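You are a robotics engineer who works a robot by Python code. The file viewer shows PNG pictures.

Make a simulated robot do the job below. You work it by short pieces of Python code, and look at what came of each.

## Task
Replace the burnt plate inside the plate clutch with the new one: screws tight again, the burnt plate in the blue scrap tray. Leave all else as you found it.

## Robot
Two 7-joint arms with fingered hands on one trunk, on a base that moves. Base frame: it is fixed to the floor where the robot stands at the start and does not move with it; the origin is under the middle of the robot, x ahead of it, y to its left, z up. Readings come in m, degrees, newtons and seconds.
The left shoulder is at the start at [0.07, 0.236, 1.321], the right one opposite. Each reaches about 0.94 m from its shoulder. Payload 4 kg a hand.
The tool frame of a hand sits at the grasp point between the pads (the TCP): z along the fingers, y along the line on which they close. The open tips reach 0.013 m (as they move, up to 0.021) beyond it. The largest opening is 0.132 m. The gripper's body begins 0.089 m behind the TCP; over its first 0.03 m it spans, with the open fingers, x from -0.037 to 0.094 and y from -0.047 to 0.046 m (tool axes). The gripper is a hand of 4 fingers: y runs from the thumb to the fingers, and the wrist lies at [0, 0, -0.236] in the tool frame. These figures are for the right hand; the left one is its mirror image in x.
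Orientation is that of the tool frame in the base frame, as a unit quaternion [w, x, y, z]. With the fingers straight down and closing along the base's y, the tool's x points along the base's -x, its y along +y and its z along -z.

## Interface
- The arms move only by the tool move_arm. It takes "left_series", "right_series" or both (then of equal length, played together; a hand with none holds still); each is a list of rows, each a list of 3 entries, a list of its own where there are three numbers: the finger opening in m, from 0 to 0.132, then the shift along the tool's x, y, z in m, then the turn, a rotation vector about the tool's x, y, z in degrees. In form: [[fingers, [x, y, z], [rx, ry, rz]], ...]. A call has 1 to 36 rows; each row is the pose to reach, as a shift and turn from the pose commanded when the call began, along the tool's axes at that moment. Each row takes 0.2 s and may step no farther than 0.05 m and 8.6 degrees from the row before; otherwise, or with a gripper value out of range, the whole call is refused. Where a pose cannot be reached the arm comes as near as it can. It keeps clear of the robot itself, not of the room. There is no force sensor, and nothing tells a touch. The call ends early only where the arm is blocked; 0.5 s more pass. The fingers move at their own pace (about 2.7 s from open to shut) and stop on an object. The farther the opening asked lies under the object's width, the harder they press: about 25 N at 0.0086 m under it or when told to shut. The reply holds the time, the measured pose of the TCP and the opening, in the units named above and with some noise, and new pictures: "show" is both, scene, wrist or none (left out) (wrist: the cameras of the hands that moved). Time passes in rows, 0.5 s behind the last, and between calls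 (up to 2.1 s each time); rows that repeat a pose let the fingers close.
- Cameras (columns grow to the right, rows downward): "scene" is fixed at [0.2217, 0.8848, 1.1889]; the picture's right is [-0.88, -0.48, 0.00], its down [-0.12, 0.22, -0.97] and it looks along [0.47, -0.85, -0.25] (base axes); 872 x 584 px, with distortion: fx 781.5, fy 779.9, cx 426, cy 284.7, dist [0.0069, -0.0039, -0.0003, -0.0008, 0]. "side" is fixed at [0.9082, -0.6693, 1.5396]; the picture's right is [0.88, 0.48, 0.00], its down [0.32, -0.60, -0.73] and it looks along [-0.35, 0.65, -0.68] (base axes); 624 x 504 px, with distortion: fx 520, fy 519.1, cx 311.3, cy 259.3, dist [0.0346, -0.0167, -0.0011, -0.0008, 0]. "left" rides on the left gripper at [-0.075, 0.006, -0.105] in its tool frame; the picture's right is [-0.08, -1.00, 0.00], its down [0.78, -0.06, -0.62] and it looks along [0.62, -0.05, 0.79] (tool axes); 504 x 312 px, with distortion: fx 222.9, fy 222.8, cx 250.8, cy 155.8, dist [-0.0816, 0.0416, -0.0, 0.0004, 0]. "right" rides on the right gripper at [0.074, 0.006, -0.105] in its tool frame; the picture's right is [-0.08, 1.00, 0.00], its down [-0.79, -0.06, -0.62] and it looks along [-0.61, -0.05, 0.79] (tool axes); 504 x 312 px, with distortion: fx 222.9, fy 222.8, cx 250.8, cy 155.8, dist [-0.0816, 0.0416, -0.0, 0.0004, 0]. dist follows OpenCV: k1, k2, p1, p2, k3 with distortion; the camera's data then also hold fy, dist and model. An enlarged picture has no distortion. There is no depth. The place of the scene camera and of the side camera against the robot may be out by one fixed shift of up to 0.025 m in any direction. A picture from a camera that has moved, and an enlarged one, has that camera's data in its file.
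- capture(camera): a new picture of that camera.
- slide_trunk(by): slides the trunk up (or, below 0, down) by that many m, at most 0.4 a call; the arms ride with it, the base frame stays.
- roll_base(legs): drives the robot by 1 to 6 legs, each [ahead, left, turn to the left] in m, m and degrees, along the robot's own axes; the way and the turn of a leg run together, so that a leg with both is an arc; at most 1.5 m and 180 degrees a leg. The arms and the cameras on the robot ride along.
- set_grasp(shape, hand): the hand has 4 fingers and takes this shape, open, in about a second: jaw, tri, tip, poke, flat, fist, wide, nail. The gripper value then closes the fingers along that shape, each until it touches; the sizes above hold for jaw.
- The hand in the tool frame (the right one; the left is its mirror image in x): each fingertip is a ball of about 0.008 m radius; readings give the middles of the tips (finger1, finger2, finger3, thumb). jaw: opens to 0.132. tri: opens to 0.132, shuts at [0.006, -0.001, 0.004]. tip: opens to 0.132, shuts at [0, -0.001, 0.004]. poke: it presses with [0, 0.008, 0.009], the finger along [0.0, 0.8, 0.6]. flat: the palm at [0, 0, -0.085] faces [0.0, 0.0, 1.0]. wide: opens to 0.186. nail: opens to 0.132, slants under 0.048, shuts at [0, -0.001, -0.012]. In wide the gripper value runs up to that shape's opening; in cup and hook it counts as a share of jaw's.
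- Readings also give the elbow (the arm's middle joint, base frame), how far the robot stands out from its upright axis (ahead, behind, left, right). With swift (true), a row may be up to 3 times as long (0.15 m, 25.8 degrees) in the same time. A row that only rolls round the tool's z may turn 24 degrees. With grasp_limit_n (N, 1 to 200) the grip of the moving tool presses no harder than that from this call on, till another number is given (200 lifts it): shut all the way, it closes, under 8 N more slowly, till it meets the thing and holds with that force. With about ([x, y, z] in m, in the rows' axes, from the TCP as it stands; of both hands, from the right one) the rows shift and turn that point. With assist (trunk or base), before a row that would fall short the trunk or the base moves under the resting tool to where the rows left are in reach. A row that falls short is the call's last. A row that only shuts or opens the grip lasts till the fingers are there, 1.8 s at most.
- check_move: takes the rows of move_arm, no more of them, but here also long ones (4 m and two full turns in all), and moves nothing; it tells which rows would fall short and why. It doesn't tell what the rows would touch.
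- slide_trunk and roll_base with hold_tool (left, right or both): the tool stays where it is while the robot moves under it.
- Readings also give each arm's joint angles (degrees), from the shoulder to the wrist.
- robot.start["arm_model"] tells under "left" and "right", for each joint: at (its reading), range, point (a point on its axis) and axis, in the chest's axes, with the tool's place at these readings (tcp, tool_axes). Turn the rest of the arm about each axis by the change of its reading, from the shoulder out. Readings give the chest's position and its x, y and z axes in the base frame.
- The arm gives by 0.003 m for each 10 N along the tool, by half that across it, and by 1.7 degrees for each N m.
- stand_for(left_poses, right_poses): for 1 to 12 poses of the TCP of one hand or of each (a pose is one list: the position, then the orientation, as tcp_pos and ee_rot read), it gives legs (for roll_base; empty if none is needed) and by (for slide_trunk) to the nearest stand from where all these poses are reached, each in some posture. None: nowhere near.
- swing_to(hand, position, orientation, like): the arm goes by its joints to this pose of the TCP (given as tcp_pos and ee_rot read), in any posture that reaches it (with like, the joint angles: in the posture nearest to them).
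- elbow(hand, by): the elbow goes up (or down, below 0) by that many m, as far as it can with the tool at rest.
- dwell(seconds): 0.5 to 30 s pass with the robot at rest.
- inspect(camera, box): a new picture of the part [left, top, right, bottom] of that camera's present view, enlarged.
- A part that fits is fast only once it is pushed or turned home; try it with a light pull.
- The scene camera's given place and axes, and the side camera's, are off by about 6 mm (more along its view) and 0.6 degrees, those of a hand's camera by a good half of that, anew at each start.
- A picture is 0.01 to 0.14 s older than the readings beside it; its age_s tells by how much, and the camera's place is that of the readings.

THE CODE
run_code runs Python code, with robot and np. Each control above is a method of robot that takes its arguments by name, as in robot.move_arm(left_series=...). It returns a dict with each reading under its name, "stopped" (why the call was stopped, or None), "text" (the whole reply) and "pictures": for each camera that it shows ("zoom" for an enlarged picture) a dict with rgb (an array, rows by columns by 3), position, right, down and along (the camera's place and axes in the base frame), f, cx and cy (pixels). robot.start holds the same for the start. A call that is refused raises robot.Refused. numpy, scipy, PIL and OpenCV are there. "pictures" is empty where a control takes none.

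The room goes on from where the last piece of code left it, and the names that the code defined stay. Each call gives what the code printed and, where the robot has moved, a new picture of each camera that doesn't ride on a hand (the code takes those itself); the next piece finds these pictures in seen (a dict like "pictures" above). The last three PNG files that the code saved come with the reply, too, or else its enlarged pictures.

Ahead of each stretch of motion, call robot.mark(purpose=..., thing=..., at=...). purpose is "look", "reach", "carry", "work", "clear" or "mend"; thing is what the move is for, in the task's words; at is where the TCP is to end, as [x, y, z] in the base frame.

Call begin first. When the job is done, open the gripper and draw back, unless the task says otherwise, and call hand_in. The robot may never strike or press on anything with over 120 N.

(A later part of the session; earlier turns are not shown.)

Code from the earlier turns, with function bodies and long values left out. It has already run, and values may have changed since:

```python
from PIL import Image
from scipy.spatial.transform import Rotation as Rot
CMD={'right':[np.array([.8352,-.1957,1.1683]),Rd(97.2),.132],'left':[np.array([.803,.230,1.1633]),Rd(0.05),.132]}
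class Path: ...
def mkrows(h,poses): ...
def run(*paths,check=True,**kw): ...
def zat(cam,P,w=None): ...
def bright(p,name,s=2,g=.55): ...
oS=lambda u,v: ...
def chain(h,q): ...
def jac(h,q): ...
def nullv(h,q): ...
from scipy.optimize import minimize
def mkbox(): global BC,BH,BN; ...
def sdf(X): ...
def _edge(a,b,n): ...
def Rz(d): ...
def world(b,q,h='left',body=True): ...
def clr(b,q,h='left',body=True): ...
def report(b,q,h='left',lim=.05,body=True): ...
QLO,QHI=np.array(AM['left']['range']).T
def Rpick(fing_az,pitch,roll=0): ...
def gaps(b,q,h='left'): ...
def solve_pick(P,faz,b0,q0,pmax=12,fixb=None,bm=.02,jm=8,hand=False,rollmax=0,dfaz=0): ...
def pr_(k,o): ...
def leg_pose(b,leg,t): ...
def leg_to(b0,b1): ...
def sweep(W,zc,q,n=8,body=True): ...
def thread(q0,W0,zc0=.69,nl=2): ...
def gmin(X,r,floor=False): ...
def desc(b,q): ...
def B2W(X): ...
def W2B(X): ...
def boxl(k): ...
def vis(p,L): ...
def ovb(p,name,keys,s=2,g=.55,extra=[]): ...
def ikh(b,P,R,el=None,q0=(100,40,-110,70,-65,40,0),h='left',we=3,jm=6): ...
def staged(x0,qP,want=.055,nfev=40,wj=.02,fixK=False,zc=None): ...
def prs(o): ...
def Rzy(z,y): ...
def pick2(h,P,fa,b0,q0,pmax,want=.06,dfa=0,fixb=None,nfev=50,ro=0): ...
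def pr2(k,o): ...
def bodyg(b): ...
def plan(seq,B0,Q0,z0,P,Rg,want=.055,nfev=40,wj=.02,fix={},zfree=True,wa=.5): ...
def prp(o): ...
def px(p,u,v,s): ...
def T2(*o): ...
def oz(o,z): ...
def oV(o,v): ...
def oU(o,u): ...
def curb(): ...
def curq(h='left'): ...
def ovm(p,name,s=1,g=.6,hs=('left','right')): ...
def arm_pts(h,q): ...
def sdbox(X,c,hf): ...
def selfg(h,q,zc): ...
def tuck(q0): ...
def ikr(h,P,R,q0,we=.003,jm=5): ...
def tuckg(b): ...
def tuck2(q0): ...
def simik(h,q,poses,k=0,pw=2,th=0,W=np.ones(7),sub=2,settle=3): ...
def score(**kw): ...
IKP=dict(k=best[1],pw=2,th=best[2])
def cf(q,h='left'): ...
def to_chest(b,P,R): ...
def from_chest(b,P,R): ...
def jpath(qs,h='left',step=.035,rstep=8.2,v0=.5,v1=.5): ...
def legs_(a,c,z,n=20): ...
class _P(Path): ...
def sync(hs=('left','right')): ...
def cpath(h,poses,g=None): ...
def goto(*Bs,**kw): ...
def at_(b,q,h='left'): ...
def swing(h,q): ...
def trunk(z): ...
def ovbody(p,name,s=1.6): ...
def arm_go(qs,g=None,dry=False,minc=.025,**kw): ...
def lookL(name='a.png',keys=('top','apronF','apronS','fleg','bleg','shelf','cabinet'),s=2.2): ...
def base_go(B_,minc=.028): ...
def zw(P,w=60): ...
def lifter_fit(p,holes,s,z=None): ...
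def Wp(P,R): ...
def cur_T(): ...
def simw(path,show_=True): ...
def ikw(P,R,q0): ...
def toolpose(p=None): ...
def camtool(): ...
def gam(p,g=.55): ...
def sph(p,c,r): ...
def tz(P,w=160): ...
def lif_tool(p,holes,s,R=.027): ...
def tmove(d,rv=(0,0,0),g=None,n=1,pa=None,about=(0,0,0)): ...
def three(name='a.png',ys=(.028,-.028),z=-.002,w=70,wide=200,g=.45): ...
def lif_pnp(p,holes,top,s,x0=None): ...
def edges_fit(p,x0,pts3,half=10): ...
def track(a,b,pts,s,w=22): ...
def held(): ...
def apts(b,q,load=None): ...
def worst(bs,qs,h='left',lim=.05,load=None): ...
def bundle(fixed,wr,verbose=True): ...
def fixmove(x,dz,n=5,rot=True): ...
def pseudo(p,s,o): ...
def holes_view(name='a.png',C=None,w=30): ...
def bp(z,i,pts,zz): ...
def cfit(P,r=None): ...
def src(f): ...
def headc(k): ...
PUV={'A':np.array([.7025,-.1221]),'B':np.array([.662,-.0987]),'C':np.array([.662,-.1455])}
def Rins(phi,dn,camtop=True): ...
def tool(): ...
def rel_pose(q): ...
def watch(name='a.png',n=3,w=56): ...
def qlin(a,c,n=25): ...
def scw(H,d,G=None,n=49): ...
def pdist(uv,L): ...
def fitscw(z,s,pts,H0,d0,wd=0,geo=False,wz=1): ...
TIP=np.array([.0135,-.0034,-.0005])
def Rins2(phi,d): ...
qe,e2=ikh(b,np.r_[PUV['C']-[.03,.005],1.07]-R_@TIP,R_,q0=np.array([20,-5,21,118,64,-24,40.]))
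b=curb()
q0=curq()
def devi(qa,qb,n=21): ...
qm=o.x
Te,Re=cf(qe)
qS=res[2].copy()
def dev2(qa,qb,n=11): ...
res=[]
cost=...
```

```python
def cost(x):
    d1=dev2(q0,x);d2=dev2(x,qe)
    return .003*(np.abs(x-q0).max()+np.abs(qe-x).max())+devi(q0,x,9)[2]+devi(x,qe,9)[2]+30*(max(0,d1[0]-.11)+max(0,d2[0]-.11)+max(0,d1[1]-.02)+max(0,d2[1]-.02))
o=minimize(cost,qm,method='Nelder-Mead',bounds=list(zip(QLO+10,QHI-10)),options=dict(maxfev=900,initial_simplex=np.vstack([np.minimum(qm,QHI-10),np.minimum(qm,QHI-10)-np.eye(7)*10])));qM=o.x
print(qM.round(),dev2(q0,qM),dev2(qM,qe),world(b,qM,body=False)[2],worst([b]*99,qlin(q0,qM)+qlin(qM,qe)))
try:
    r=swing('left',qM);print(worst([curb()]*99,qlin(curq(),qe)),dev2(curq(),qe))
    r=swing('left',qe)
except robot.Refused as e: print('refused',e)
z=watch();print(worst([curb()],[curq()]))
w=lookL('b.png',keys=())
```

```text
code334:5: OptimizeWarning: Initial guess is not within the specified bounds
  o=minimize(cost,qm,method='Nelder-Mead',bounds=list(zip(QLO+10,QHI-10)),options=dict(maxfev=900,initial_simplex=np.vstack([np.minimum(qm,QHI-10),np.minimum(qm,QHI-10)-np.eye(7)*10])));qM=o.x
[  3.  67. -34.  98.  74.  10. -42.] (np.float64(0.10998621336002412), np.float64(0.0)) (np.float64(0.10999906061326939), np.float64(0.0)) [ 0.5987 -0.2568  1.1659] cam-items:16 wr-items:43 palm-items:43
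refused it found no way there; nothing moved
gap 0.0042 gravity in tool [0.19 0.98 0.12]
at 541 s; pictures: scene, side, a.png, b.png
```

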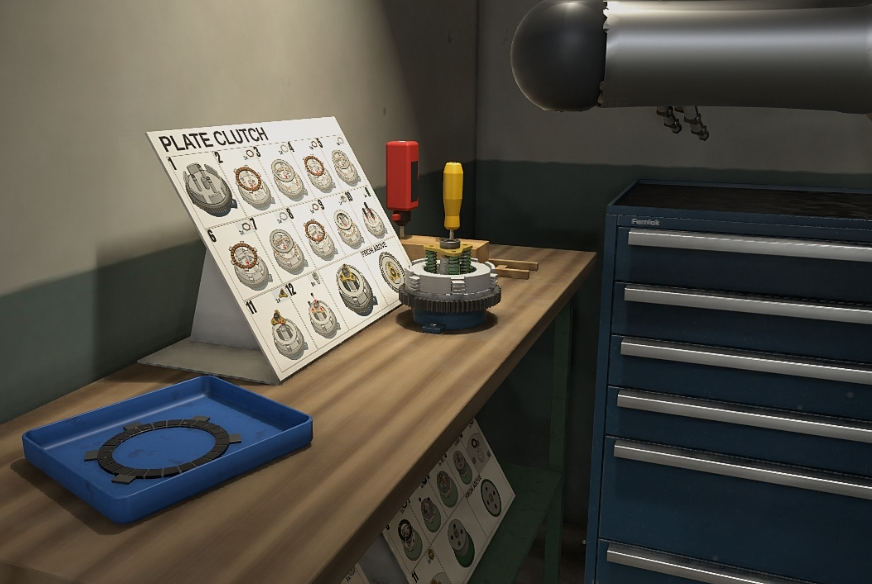

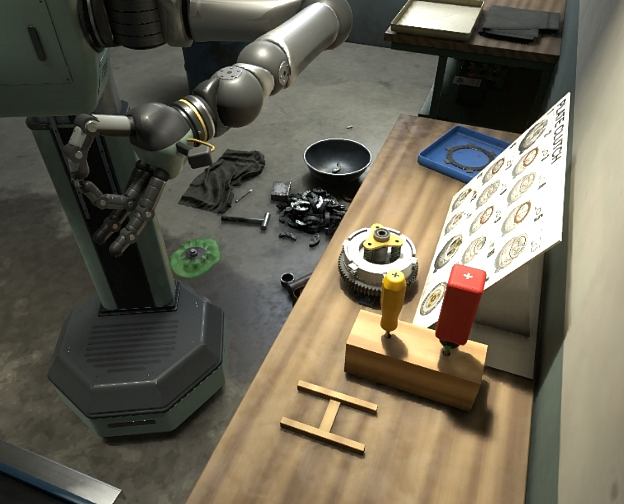

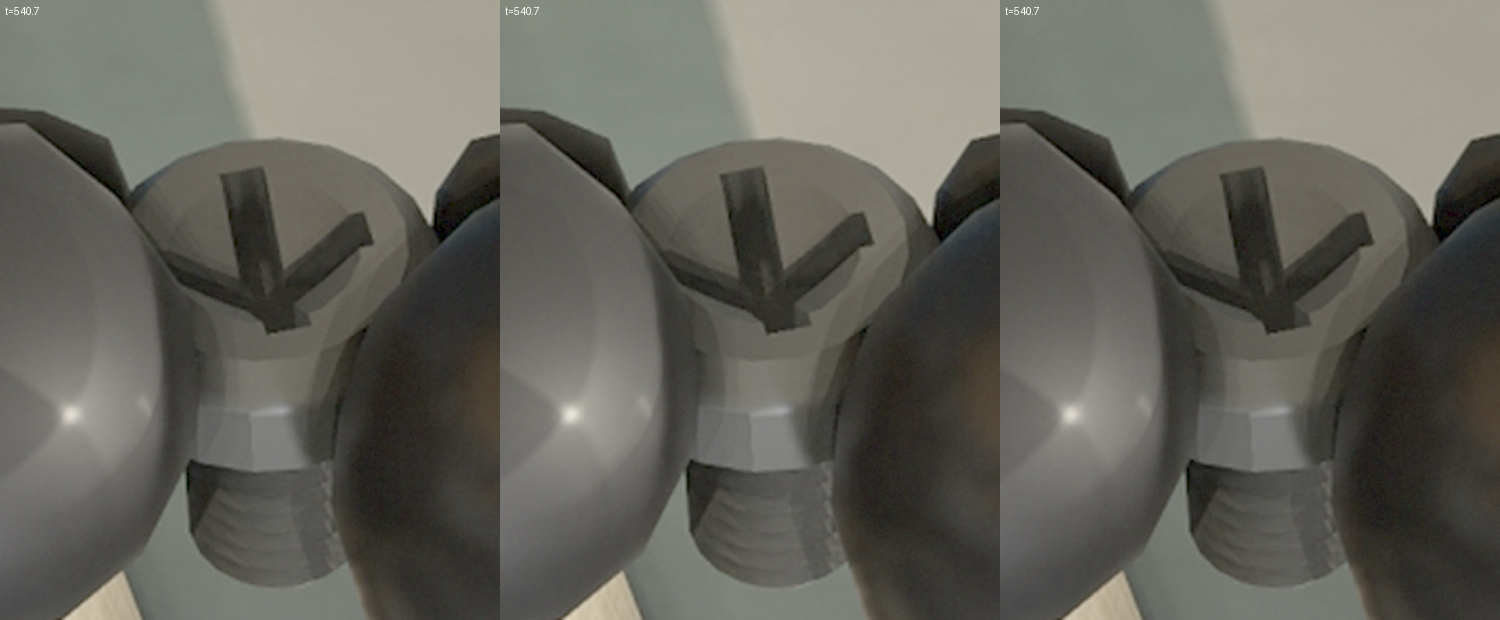

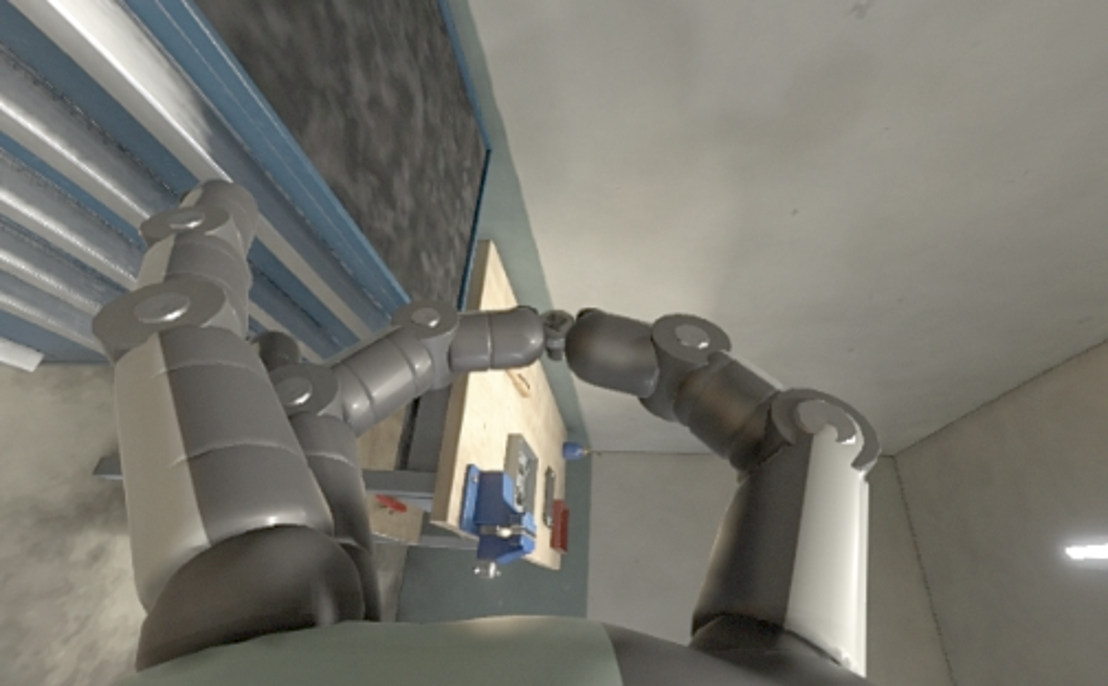

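```python
def selfmo(q,dz,b=None,n=30):
    "joint path of an elbow swivel with the tool at rest"
    b=curb() if b is None else b;X,_,T,R=world(b,q,body=False);sh,el,wr=X[0],X[10],X[20];ax=(wr-sh)/np.linalg.norm(wr-sh);out=[np.array(q,float)]
    sg=np.sign(dz)*np.sign(np.cross(ax,el-sh)[2])
    for i in range(1,80):
        e=sh+Rot.from_rotvec(ax*sg*np.radians(3*i)).apply(el-sh);q_,er=ikh(b,T,R,el=e,q0=out[-1],we=100,jm=2);out.append(q_)
        if abs(e[2]-el[2])>=abs(dz): break
    return out
Pw,Rw=rel_pose(qe);P0,Rc,_=CMD['left'];T0,R0=cf(q0);M=R0@Rc.T
for dz in (-.2,-.25,-.29):
    L=selfmo(q0,dz);print(dz,len(L),L[-1].round(),world(b,L[-1],body=False)[0][10].round(2),worst([b]*99,L))
    pa=Path('left').curve([B2W(np.array((0.55,-0.27,1.18)))[0]],Pw,Rw,step=.04)
    Q=simik('left',L[-1],[(T0+M@(e[0]-P0),M@e[1]) for e in pa.p],**IKP);print('   ',Q[::3].round().astype(int).tolist(),Q[-1].round(),'err %.3f'%np.linalg.norm(cf(Q[-1])[0]-Te),worst([b]*99,Q))
```

```text
-0.2 17 [  31.   48.    9.  111.  -64.    7. -121.] [0.43 0.05 1.04] 
    [[32, 51, 8, 114, -66, 1, -117], [38, 65, 5, 122, -76, -11, -107], [46, 78, -8, 127, -84, -21, -99], [114, 90, -88, 127, -84, -35, -99], [108, 93, -93, 120, -84, -57, -107]] [ 100.   84. -101.  107.  -84.  -73. -100.] err 0.117 load-bposter:44 fing-bposter:47
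-0.25 23 [  36.   34.   18.  109.  -81.   -0. -126.] [ 0.4  -0.01  1.01] 
    [[36, 40, 16, 113, -81, -5, -121], [39, 59, 8, 122, -83, -14, -108], [45, 78, -7, 127, -84, -21, -99], [108, 90, -82, 128, -84, -35, -99], [132, 93, -118, 120, -84, -58, -107]] [ -62.   82.   80.  111.  -79.  -68. -127.] err 0.180 load-bposter:32 thumb-bposter:39 fing-bposter:40
-0.29 80 [  38.   35.   17.  107.  -82.   -0. -125.] [ 0.4  -0.02  1.02] 
    [[36, 40, 16, 113, -81, -5, -121], [39, 58, 8, 122, -83, -14, -108], [45, 78, -7, 127, -84, -21, -99], [107, 90, -81, 128, -84, -35, -99], [-26, 129, 15, 129, -84, -43, -57]] [-40. 145.   5. 119. -84. -40. -43.] err 0.029 fing-items:42
at 541 s; pictures: none, as the robot has not moved
```

```python
L=selfmo(q0,-.24);qd=L[-1];print(qd.round())
for tgt in (qe,):
  for mids in ([],[[25,22,15,112,20,-5,-30]]):
    ps=jpath([qd]+mids+[tgt],step=.04,rstep=16);Q=simik('left',qd,ps,**IKP)
    print(len(ps),Q[::3].round().astype(int).tolist(),Q[-1].round(),'err %.3f'%np.linalg.norm(cf(Q[-1])[0]-Te),worst([b]*99,Q))
    print('   ',[world(b,q,body=False)[2].round(2).tolist() for q in Q[::4]])
```

```text
[  35.   37.   17.  109.  -78.    1. -125.]
25 [[35, 36, 17, 109, -75, 0, -122], [36, 27, 21, 110, -65, -5, -110], [38, 14, 27, 112, -53, -11, -94], [42, -2, 36, 114, -38, -16, -77], [48, -16, 46, 117, -23, -18, -58], [49, -23, 48, 120, -2, -18, -37], [44, -23, 42, 123, 23, -19, -15], [40, -23, 38, 124, 42, -22, 2], [35, -19, 31, 125, 60, -26, 15]] [ 35. -19.  31. 125.  60. -26.  15.] err 0.000 
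    [[0.38, -0.43, 1.22], [0.41, -0.44, 1.32], [0.49, -0.39, 1.42], [0.6, -0.29, 1.4], [0.66, -0.2, 1.29], [0.66, -0.16, 1.17], [0.64, -0.15, 1.08]]
25 [[35, 35, 17, 109, -75, 1, -121], [35, 27, 22, 109, -65, -4, -108], [38, 14, 29, 109, -54, -8, -92], [42, -1, 38, 111, -40, -11, -75], [48, -15, 49, 114, -26, -12, -57], [51, -23, 54, 118, -7, -12, -37], [44, -23, 45, 121, 20, -14, -14], [40, -23, 39, 124, 41, -20, 3], [35, -19, 31, 125, 60, -26, 15]] [ 35. -19.  31. 125.  60. -26.  15.] err 0.000 
    [[0.38, -0.43, 1.22], [0.43, -0.44, 1.31], [0.52, -0.39, 1.4], [0.62, -0.28, 1.39], [0.67, -0.18, 1.29], [0.67, -0.14, 1.17], [0.64, -0.15, 1.08]]
at 541 s; pictures: none, as the robot has not moved
```

```python
cands={'lin':[], 'a':[[35,37,17,109,-60,1,-110]],'b':[[50,55,-20,112,-30,10,-80],[25,10,20,115,20,-15,-20]],'c':[[70,60,-60,115,0,10,-60],[30,10,10,118,40,-15,0]]}
for k,mids in cands.items():
    ps=jpath([q0]+mids+[qe],step=.045,rstep=15);Q=simik('left',q0,ps,**IKP)
    print(k,len(ps),Q[::3].round().astype(int).tolist(),Q[-1].round(),'err %.3f'%np.linalg.norm(cf(Q[-1])[0]-Te),worst([b]*99,Q))
    print('   ',[world(b,q,body=False)[2].round(2).tolist() for q in Q[::4]])
    r=robot.check_move(left_series=mkrows('left',cpath('left',ps).p));print('   ',r['text'][:700],[k for k in r if k not in('text','pictures')])
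```

```text
lin 35 [[88, 82, -83, 115, -9, 18, -100], [88, 76, -81, 115, -3, 15, -92], [87, 69, -77, 116, 7, 11, -81], [85, 61, -72, 117, 20, 5, -65], [79, 53, -63, 117, 38, -3, -46], [72, 48, -52, 118, 56, -13, -28], [64, 45, -43, 118, 72, -22, -13], [54, 41, -33, 119, 82, -28, -2], [42, 31, -17, 120, 84, -31, 5], [34, 20, -5, 121, 84, -32, 11], [30, 9, 6, 122, 82, -32, 16], [28, 0, 14, 123, 80, -32, 19]] [ 28.  -6.  19. 123.  75. -31.  19.] err 0.000 
    [[0.37, -0.43, 1.22], [0.3, -0.46, 1.3], [0.23, -0.46, 1.42], [0.24, -0.39, 1.56], [0.38, -0.3, 1.59], [0.52, -0.25, 1.51], [0.61, -0.21, 1.37], [0.64, -0.18, 1.23], [0.64, -0.16, 1.12]]
    left hand would fall short: row 22, 23, 24, 25, 26, 27, 28, 29, 30, 31, 32, 33, 34, 35 (row 22: joint 1, 5 at its end (1 is at the shoulder); short by 0.015 m and 126.0 degrees; another posture of the arm reaches the last pose; with assist the robot looks for a place from which the rows are in reach)
left fingertips at the last pose, as now bent (base frame): [[0.645, 0.011, 1.111], [0.64, -0.063, 1.085], [0.631, 0.013, 1.067], [0.643, -0.084, 1.083]] ['stopped', 'left hand would fall short', 'left fingertips at the last pose, as now bent (base frame)']
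a 31 [[89, 81, -83, 114, -12, 18, -102], [92, 73, -80, 114, -13, 15, -98], [91, 67, -76, 114, -4, 10, -88], [85, 66, -69, 114, 16, 2, -68], [75, 67, -63, 113, 38, -9, -45], [66, 67, -58, 113, 58, -22, -25], [56, 67, -53, 113, 78, -35, -8], [34, 53, -25, 115, 84, -38, 1], [26, 32, -6, 118, 84, -37, 8], [25, 14, 5, 121, 84, -35, 15], [28, -4, 17, 123, 77, -31, 20]] [ 28.  -4.  17. 123.  77. -31.  20.] err 0.000 
    [[0.37, -0.43, 1.22], [0.3, -0.47, 1.29], [0.28, -0.47, 1.43], [0.4, -0.4, 1.51], [0.54, -0.31, 1.48], [0.64, -0.22, 1.37], [0.67, -0.17, 1.24], [0.65, -0.15, 1.12]]
    left hand would fall short: row 22, 23, 24, 25, 26, 27, 28, 29, 30, 31 (row 22: joint 1, 5 at its end (1 is at the shoulder); short by 0.012 m and 106.0 degrees; another posture of the arm reaches the last pose; with assist the robot looks for a place from which the rows are in reach)
left fingertips at the last pose, as now bent (base frame): [[0.645, 0.011, 1.111], [0.64, -0.063, 1.085], [0.631, 0.013, 1.067], [0.643, -0.084, 1.083]] ['stopped', 'left hand would fall short', 'left fingertips at the last pose, as now bent (base frame)']
b 31 [[89, 81, -83, 114, -11, 18, -100], [90, 74, -80, 114, -9, 16, -90], [88, 68, -76, 114, 3, 11, -74], [81, 64, -68, 114, 22, 2, -52], [72, 63, -61, 113, 43, -9, -30], [63, 63, -55, 113, 61, -21, -13], [53, 62, -49, 113, 78, -32, 0], [34, 51, -25, 114, 83, -36, 7], [25, 33, -8, 117, 84, -36, 12], [24, 16, 4, 120, 84, -35, 17], [28, -4, 17, 123, 78, -32, 20]] [ 28.  -4.  17. 123.  78. -32.  20.] err 0.000 
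    [[0.37, -0.43, 1.22], [0.3, -0.47, 1.29], [0.27, -0.47, 1.43], [0.39, -0.4, 1.51], [0.53, -0.31, 1.48], [0.63, -0.23, 1.37], [0.67, -0.17, 1.23], [0.65, -0.15, 1.12]]
    left hand would fall short: row 22, 23, 24, 25, 26, 27, 28, 29, 30, 31 (row 22: joint 1, 5 at its end (1 is at the shoulder); short by 0.009 m and 75.0 degrees; another posture of the arm reaches the last pose; with assist the robot looks for a place from which the rows are in reach)
left fingertips at the last pose, as now bent (base frame): [[0.645, 0.011, 1.111], [0.64, -0.063, 1.085], [0.631, 0.013, 1.067], [0.643, -0.084, 1.083]] ['stopped', 'left hand would fall short', 'left fingertips at the last pose, as now bent (base frame)']
c 34 [[88, 81, -83, 114, -9, 18, -98], [87, 75, -81, 115, -4, 15, -86], [85, 67, -77, 115, 6, 11, -70], [81, 59, -71, 115, 21, 5, -51], [74, 53, -61, 116, 40, -4, -30], [66, 50, -52, 116, 56, -14, -14], [58, 49, -44, 116, 71, -22, -1], [48, 46, -34, 116, 82, -29, 7], [36, 36, -17, 118, 84, -32, 12], [29, 23, -4, 119, 84, -33, 16], [26, 11, 6, 121, 83, -33, 19], [28, -5, 18, 123, 77, -31, 20]] [ 28.  -5.  18. 123.  77. -31.  20.] err 0.000 
    [[0.36, -0.43, 1.22], [0.29, -0.47, 1.28], [0.22, -0.47, 1.4], [0.27, -0.41, 1.53], [0.42, -0.33, 1.54], [0.55, -0.27, 1.46], [0.63, -0.21, 1.33], [0.65, -0.17, 1.2], [0.64, -0.15, 1.1]]
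    left hand would fall short: row 22, 23, 24, 25, 26, 27, 28, 29, 30, 31, 32, 33, 34 (row 22: joint 1, 5 at its end (1 is at the shoulder); short by 0.011 m and 90.0 degrees; another posture of the arm reaches the last pose; with assist the robot looks for a place from which the rows are in reach)
left fingertips at the last pose, as now bent (base frame): [[0.645, 0.011, 1.111], [0.64, -0.063, 1.085], [0.631, 0.013, 1.067], [0.643, -0.084, 1.083]] ['stopped', 'left hand would fall short', 'left fingertips at the last pose, as now bent (base frame)']
at 541 s; pictures: scene, side
```

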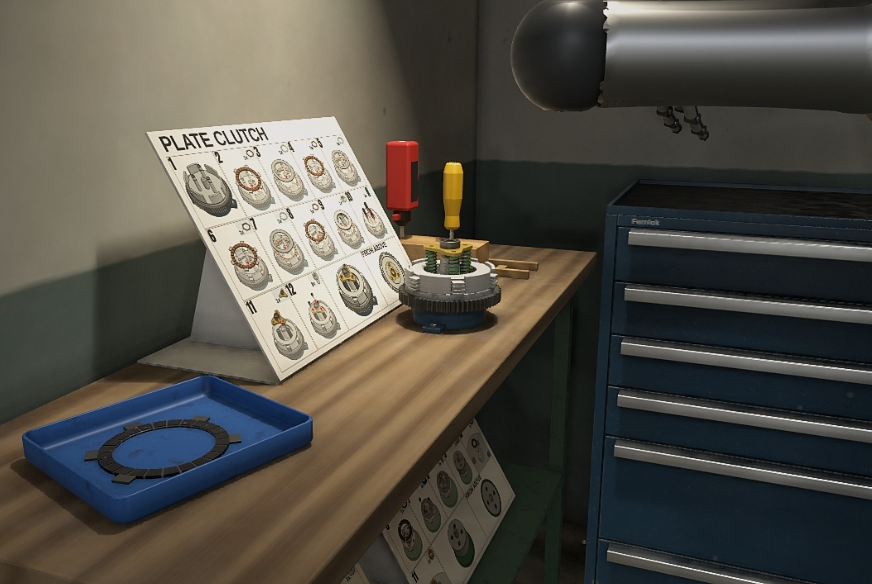

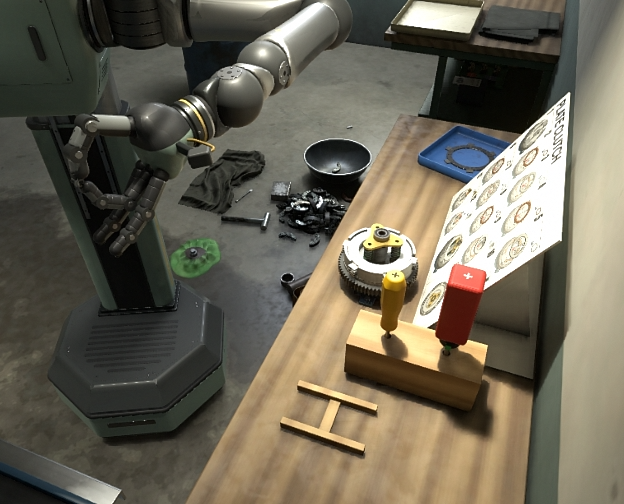

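```python
def mkrows(h,poses):
    P0,R0,_=CMD[h];out=[];pv=np.zeros(3)
    for P,R,g in poses:
        rv=np.degrees(Rot.from_matrix(R0.T@R).as_rotvec());a=np.linalg.norm(rv)
        if a>1e-6:
            alt=rv*(1-360/a)
            if np.linalg.norm(alt-pv)<np.linalg.norm(rv-pv): rv=alt
        pv=rv;out.append([float(g),(R0.T@(P-P0)).tolist(),rv.tolist()])
    return out
def rollpath(ctrl,P,R,turns,n,yaww=(0,1),rollw=(0,1),posw=(0,1),g=None,h='left'):
    "the pointing direction turns the short way; the roll about it takes the short way plus whole turns"
    from scipy.special import comb
    P0,R0,g0=CMD[h];ax=np.cross(R0[:,2],R[:,2]);an=np.arctan2(np.linalg.norm(ax),R0[:,2]@R[:,2]);ax=ax/np.linalg.norm(ax)
    Q=(Rot.from_rotvec(ax*an).as_matrix()@R0).T@R;ro=np.arctan2(Q[1,0],Q[0,0])+2*np.pi*turns;pts=np.array([P0]+list(ctrl)+[P]);m=len(pts)-1;pa=Path(h)
    def e(t,w): u=np.clip((t-w[0])/(w[1]-w[0]),0,1);return .6*u+.4*(3*u*u-2*u**3)
    for t in np.arange(1,n+1)/n:
        u=e(t,posw);pa.p.append([sum(comb(m,i)*u**i*(1-u)**(m-i)*pts[i] for i in range(m+1)),Rot.from_rotvec(ax*an*e(t,yaww)).as_matrix()@R0@Rot.from_rotvec([0,0,ro*e(t,rollw)]).as_matrix(),g0 if g is None else g])
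    pa.last=list(pa.p[-1]);L=[CMD[h]]+pa.p
    print('roll %.0f, largest step %.1f deg %.3f m'%(np.degrees(ro),max(np.degrees(np.linalg.norm(Rot.from_matrix(a[1].T@c[1]).as_rotvec())) for a,c in zip(L[:-1],L[1:])),max(np.linalg.norm(a[0]-c[0]) for a,c in zip(L[:-1],L[1:]))));return pa
for ctrl,yw,rw in (([(0.55,-0.32,1.25)],(0,1),(0,1)),([(0.55,-0.32,1.25)],(.3,1),(0,.9)),([(0.5,-0.35,1.33),(0.64,-0.2,1.28)],(.3,1),(0,.9)),([(0.5,-0.35,1.33),(0.64,-0.2,1.28)],(0,1),(0,1))):
    pa=rollpath([B2W(np.array(v))[0] for v in ctrl],Pw,Rw,-1,36,yw,rw);Q=simw(pa)
    print('  ',Q[::4].round().astype(int).tolist(),'err %.3f'%np.linalg.norm(cf(Q[-1])[0]-Te))
    print('  ',robot.check_move(left_series=mkrows('left',pa.p))['text'][:260].split('left fingertips')[0])
```

```text
roll -311, largest step 11.0 deg 0.014 m
rows 36 pred [  -4.   80.   -5.  127.    7. -107.  172.] fing-backwall:44
   [[88, 84, -83, 115, -12, 17, -96], [90, 88, -80, 120, -19, 8, -67], [93, 92, -78, 125, -28, -3, -30], [96, 94, -75, 129, -40, -16, 14], [98, 92, -73, 132, -55, -30, 64], [98, 87, -72, 134, -75, -43, 121], [135, 85, -117, 130, -84, -53, 171], [102, 92, -75, 110, -75, -52, 172], [104, 89, -74, 87, -60, -54, 172]] err 0.013
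   left hand would fall short: row 25, 26, 27, 28, 29, 30, 31, 32, 33, 34 (row 25: joint 5, 7 at its end (1 is at the shoulder); short by 0.009 m and 11.0 degrees; another posture of the arm reaches the last pose; with assist the robot looks for a place from whic
roll -311, largest step 12.5 deg 0.014 m
rows 36 pred [ 106.   85. -127.  126.   34. -108.  162.] fing-bposter:9 load-bposter:38
   [[88, 84, -83, 114, -11, 20, -95], [87, 87, -82, 111, -12, 25, -65], [87, 90, -81, 108, -12, 32, -28], [88, 95, -81, 109, -16, 29, 15], [91, 102, -80, 118, -24, 12, 62], [93, 106, -78, 127, -34, -11, 111], [94, 102, -76, 134, -51, -37, 166], [92, 109, -83, 116, -36, -40, 172], [112, 88, -131, 131, 47, -101, 147]] err 0.000
   left hand would fall short: row 27, 28, 29, 30, 31 (row 27: joint 5, 7 at its end (1 is at the shoulder); short by 0.012 m and 21.0 degrees; another posture of the arm reaches the last pose; with assist the robot looks for a place from which the rows are in re
roll -311, largest step 12.5 deg 0.015 m
rows 36 pred [  -3.   81.   -7.  127.   10. -107.  171.] fing-backwall:27 thumb-backwall:42 load-backwall:45
   [[88, 84, -83, 114, -11, 20, -95], [90, 86, -80, 111, -15, 26, -63], [92, 89, -77, 106, -19, 34, -26], [94, 94, -75, 105, -26, 33, 17], [98, 101, -72, 112, -37, 19, 63], [101, 105, -71, 121, -47, -2, 112], [100, 104, -71, 129, -59, -28, 164], [101, 103, -73, 104, -56, -33, 172], [102, 95, -80, 82, -39, -43, 172]] err 0.014
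   left hand would fall short: row 26, 27, 28, 29, 30, 31, 32, 33, 34, 35, 36 (row 26: joint 7 at its end (1 is at the shoulder); short by 0.004 m and 3.0 degrees; another posture of the arm reaches the last pose; with assist the robot looks for a place from whic
roll -311, largest step 11.0 deg 0.015 m
rows 36 pred [   6.   81.  -17.  127.   13. -107.  169.] 
   [[89, 84, -82, 115, -13, 17, -95], [93, 88, -78, 119, -23, 10, -65], [98, 91, -73, 122, -36, 1, -26], [102, 92, -69, 124, -51, -9, 17], [105, 91, -66, 126, -66, -20, 64], [105, 89, -66, 128, -80, -33, 114], [-14, 97, 39, 127, -84, -46, 168], [10, 60, 23, 120, -84, -77, 169], [18, 32, 26, 127, -77, -108, 170]] err 0.000
   left hand would fall short: row 26, 27, 28, 29, 30, 31, 32, 33, 34, 35, 36 (row 26: joint 5, 7 at its end (1 is at the shoulder); short by 0.015 m and 15.0 degrees; another posture of the arm reaches the last pose; with assist the robot looks for a place from
at 541 s; pictures: scene, side
```

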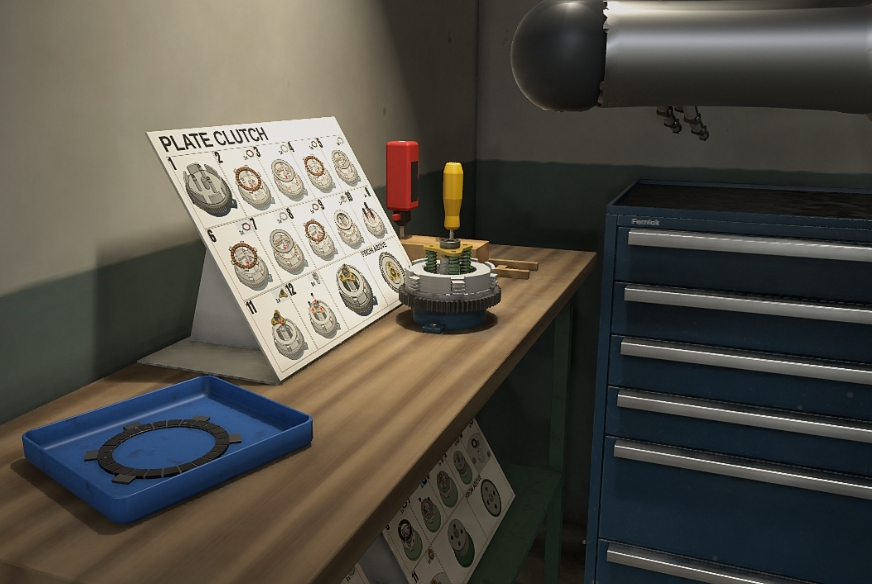

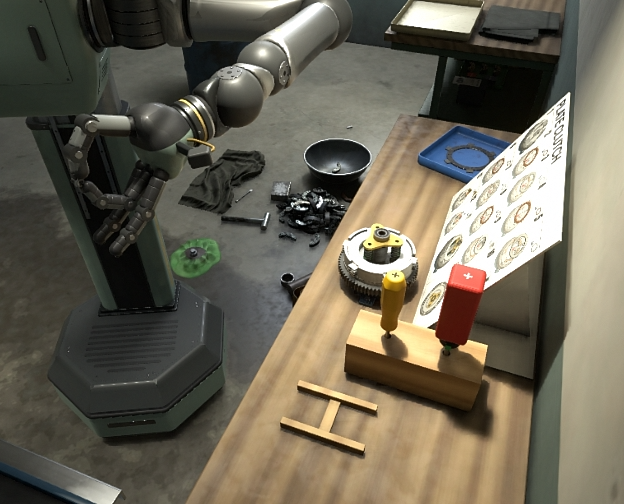

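```python
cands={'lin':[],'m':[qm],'m2':[[10,62,-20,115,40,0,-40]],'m3':[[20,62,-45,115,50,10,-50],[10,25,-15,120,65,-15,0]],'c':[[70,60,-60,115,0,10,-60],[30,10,10,118,40,-15,0]]}
for k,mids in cands.items():
    ps=jpath([q0]+mids+[qe],step=.045,rstep=12);Q=simik('left',q0,ps,**IKP)
    TT=np.array([world(b,q,body=False)[2] for q in Q])
    print(k,len(ps),Q[::5].round().astype(int).tolist(),Q[-1].round(),'zmax %.2f len %.2f'%(TT[:,2].max(),np.linalg.norm(np.diff(TT,axis=0),axis=1).sum()),worst([b]*99,Q))
    r=robot.check_move(left_series=mkrows('left',cpath('left',ps).p)[:36]);print('   ',r['text'][:300].split('left fingertips')[0])
print(robot.start['arm_model']['left'])
```

```text
lin 36 [[88, 82, -83, 115, -9, 18, -100], [88, 72, -79, 116, 3, 13, -85], [83, 59, -69, 117, 25, 3, -61], [74, 49, -55, 118, 52, -11, -32], [60, 44, -40, 118, 77, -25, -8], [42, 30, -16, 120, 84, -31, 5], [31, 12, 3, 122, 82, -32, 14], [28, -6, 19, 123, 75, -31, 19]] [ 28.  -6.  19. 123.  75. -31.  19.] zmax 1.60 len 1.22 
    every row is in reach

m 28 [[86, 82, -84, 114, -6, 17, -97], [75, 75, -84, 115, 25, 8, -70], [63, 66, -78, 115, 58, -6, -40], [44, 57, -53, 116, 83, -21, -14], [24, 31, -12, 119, 84, -26, 4], [25, 7, 9, 122, 83, -32, 17]] [ 28.  -5.  18. 123.  77. -31.  20.] zmax 1.35 len 0.70 
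    every row is in reach

m2 28 [[87, 82, -83, 114, -6, 18, -97], [78, 73, -81, 115, 22, 9, -69], [67, 66, -73, 115, 54, -6, -38], [51, 61, -54, 115, 83, -24, -11], [26, 34, -10, 119, 84, -29, 5], [25, 8, 9, 122, 83, -32, 18]] [ 28.  -5.  17. 123.  77. -31.  20.] zmax 1.43 len 0.85 
    every row is in reach

m3 28 [[86, 82, -84, 114, -6, 18, -98], [73, 72, -84, 115, 25, 12, -71], [59, 62, -77, 115, 58, -1, -41], [44, 53, -58, 116, 84, -18, -13], [24, 30, -16, 119, 84, -25, 6], [24, 7, 7, 122, 83, -32, 18]] [ 28.  -4.  17. 123.  77. -31.  20.] zmax 1.33 len 0.70 
    every row is in reach

c 34 [[88, 81, -83, 114, -9, 18, -98], [86, 69, -79, 115, 3, 13, -75], [79, 56, -68, 116, 27, 2, -44], [67, 50, -52, 116, 55, -13, -15], [52, 48, -38, 116, 78, -27, 5], [33, 32, -13, 118, 84, -32, 14], [26, 11, 6, 121, 83, -33, 19]] [ 28.  -5.  18. 123.  77. -31.  20.] zmax 1.55 len 1.17 
    every row is in reach

{'at': [123.18, 29.4, -117.9, 82.8, -83.73, 29.37, -132.04], 'range': [[-66.0, 170.0], [-23.0, 147.0], [-147.0, 147.0], [2.0, 144.0], [-84.0, 84.0], [-115.0, 115.0], [-172.0, 172.0]], 'point': [[0.0651, 0.1626, 0.0005], [0.0651, 0.2359, 0.0005], [0.1409, 0.287, 0.0504], [0.3372, 0.3823, 0.1622], [0.5553, 0.2038, 0.1524], [0.5843, 0.2296, 0.0842], [0.5847, 0.2295, 0.0292]], 'axis': [[0.0, -1.0, 0.0003], [-0.5504, 0.0002, 0.8349], [-0.7274, -0.491, -0.4794], [0.2946, 0.4075, -0.8644], [-0.644, -0.5837, -0.4946], [-0.6696, 0.7427, -0.0045], [-0.0066, 0.0002, 1.0]], 'slides': [False, False, False, False, False, False, False], 'tcp': [0.5858, 0.2295, -0.1522], 'tool_axes': [[-1.0, 0.0001, -0.0066], [0.0001, 1.0, -0.0002], [0.0066, -0.0002, -1.0]]}
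at 541 s; pictures: scene, side
```

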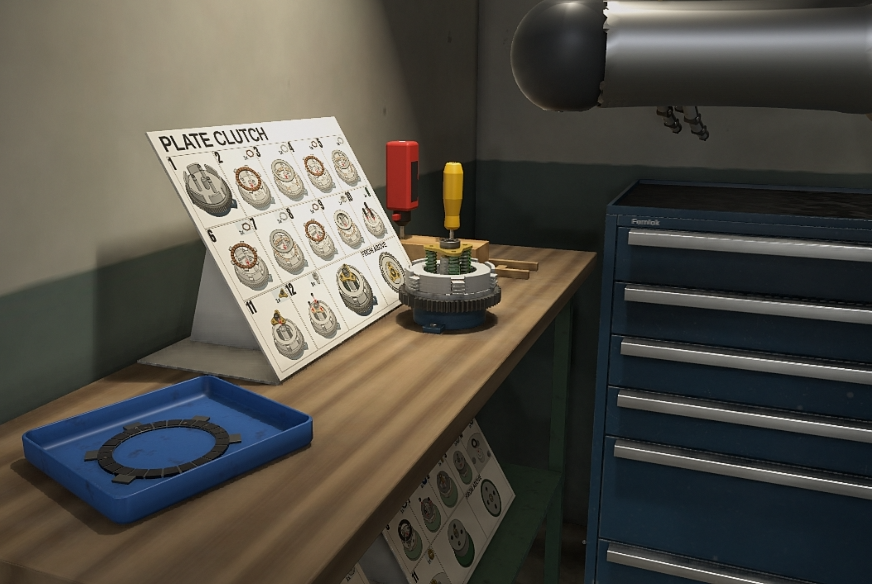

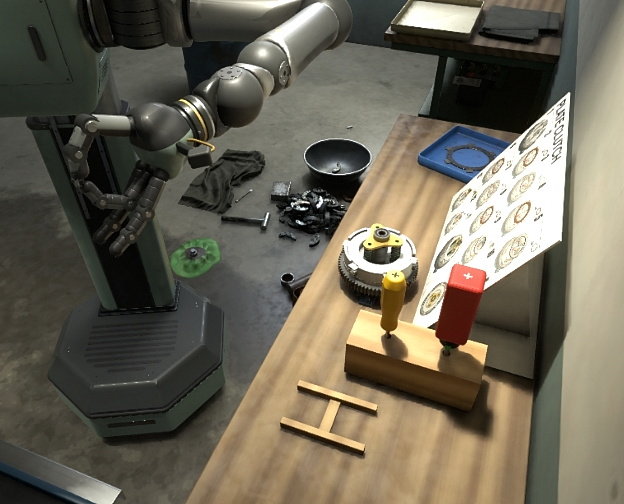

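```python
qm=np.array([1,62,-34,115,76,-10,-21.])
ps=jpath([q0,qm,qe],step=.04,rstep=11,v0=.4,v1=.3);print(len(ps));assert len(ps)<=36
Q=simik('left',q0,ps,**IKP);print(Q[-1].round(),worst([b]*99,Q))
run(cpath('left',ps),swift=True)
z=watch();print(worst([curb()],[curq()]))
w=lookL('b.png',keys=())
```

```text
32
[ 28.  -6.  18. 123.  75. -31.  19.] 
t 548.1 stopped None
left [ 0.6517 -0.0675  1.0807] yaw 11.4 z [ 0.9366  0.22   -0.2726] gap 0.0041 [29, -9, 21, 124, 72, -30, 19]
 rows 32 reading-cmd mm [-1.8  0.8 -1.3]
gap 0.0041 gravity in tool [ 0.96 -0.11  0.27]
at 548 s; pictures: scene, side, a.png, b.png
```

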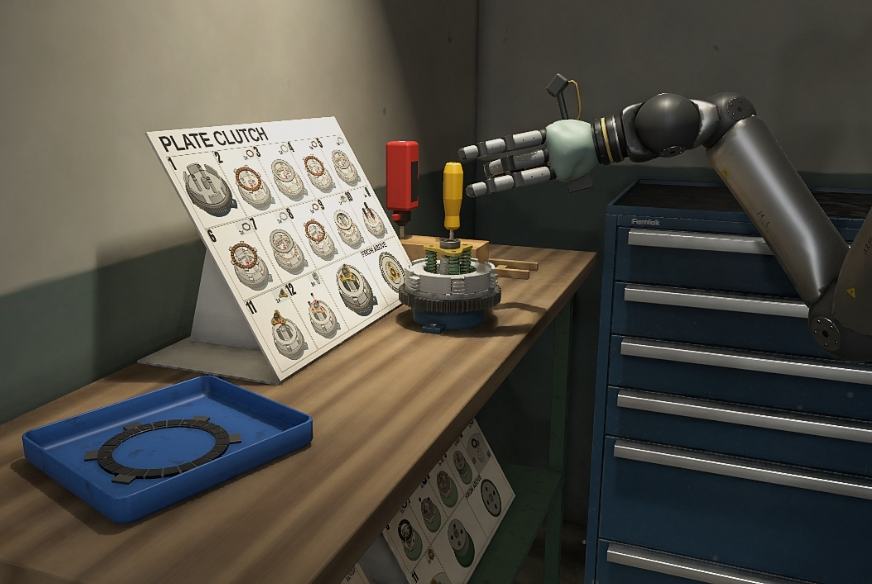

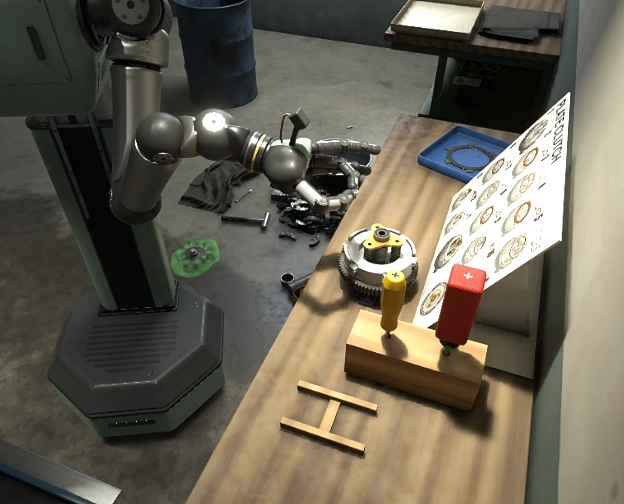

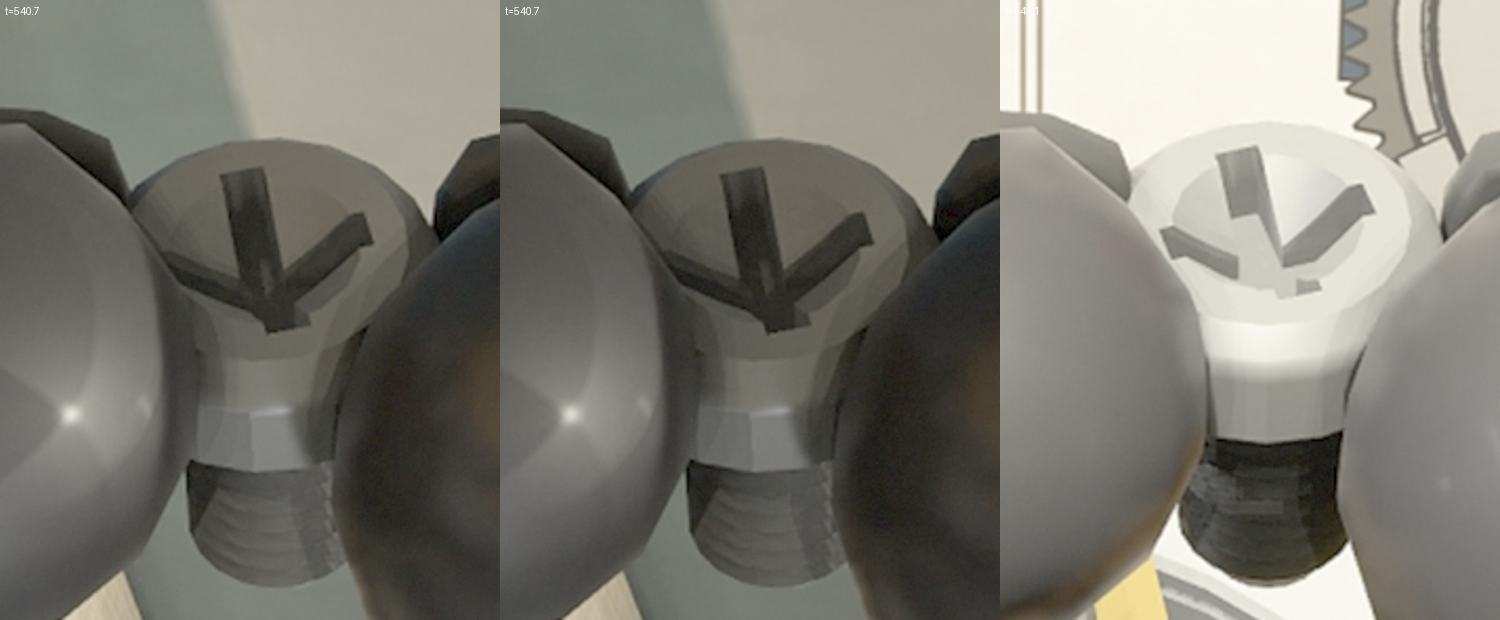

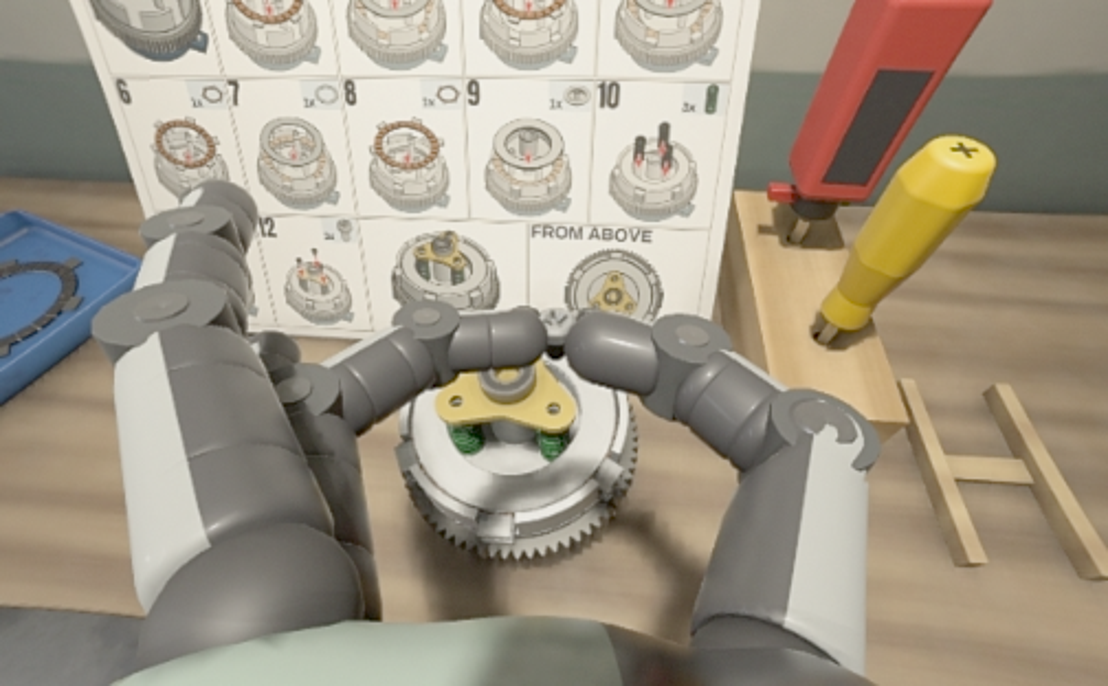

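```python
Pt,Rt=tool()
zg=tz([0.003,-.0038,-.005],50);bright(zg,'a.png',2.4,1.4)
tipw=Pt+Rt@TIP
z1=zat('scene',tipw+[0,0,.005],72);z2=zat('side',tipw+[0,0,.005],52)
im=Image.new('RGB',(1500,700));im.paste(Image.fromarray(gam(z1,.7)['rgb']).crop((61,0,811,584)),(0,0));im.paste(Image.fromarray(gam(z2,.7)['rgb']),(800,0));im.save('b.png')
hC=Rt.T@(B2W(np.r_[PUV['C'],.981])[0]-Pt);hB=Rt.T@(B2W(np.r_[PUV['B'],.981])[0]-Pt)
zh=tz((hB+hC)/2,84);bright(zh,'c.png',2.8,1.2)
```

```text
at 548 s; pictures: a.png, b.png, c.png
```

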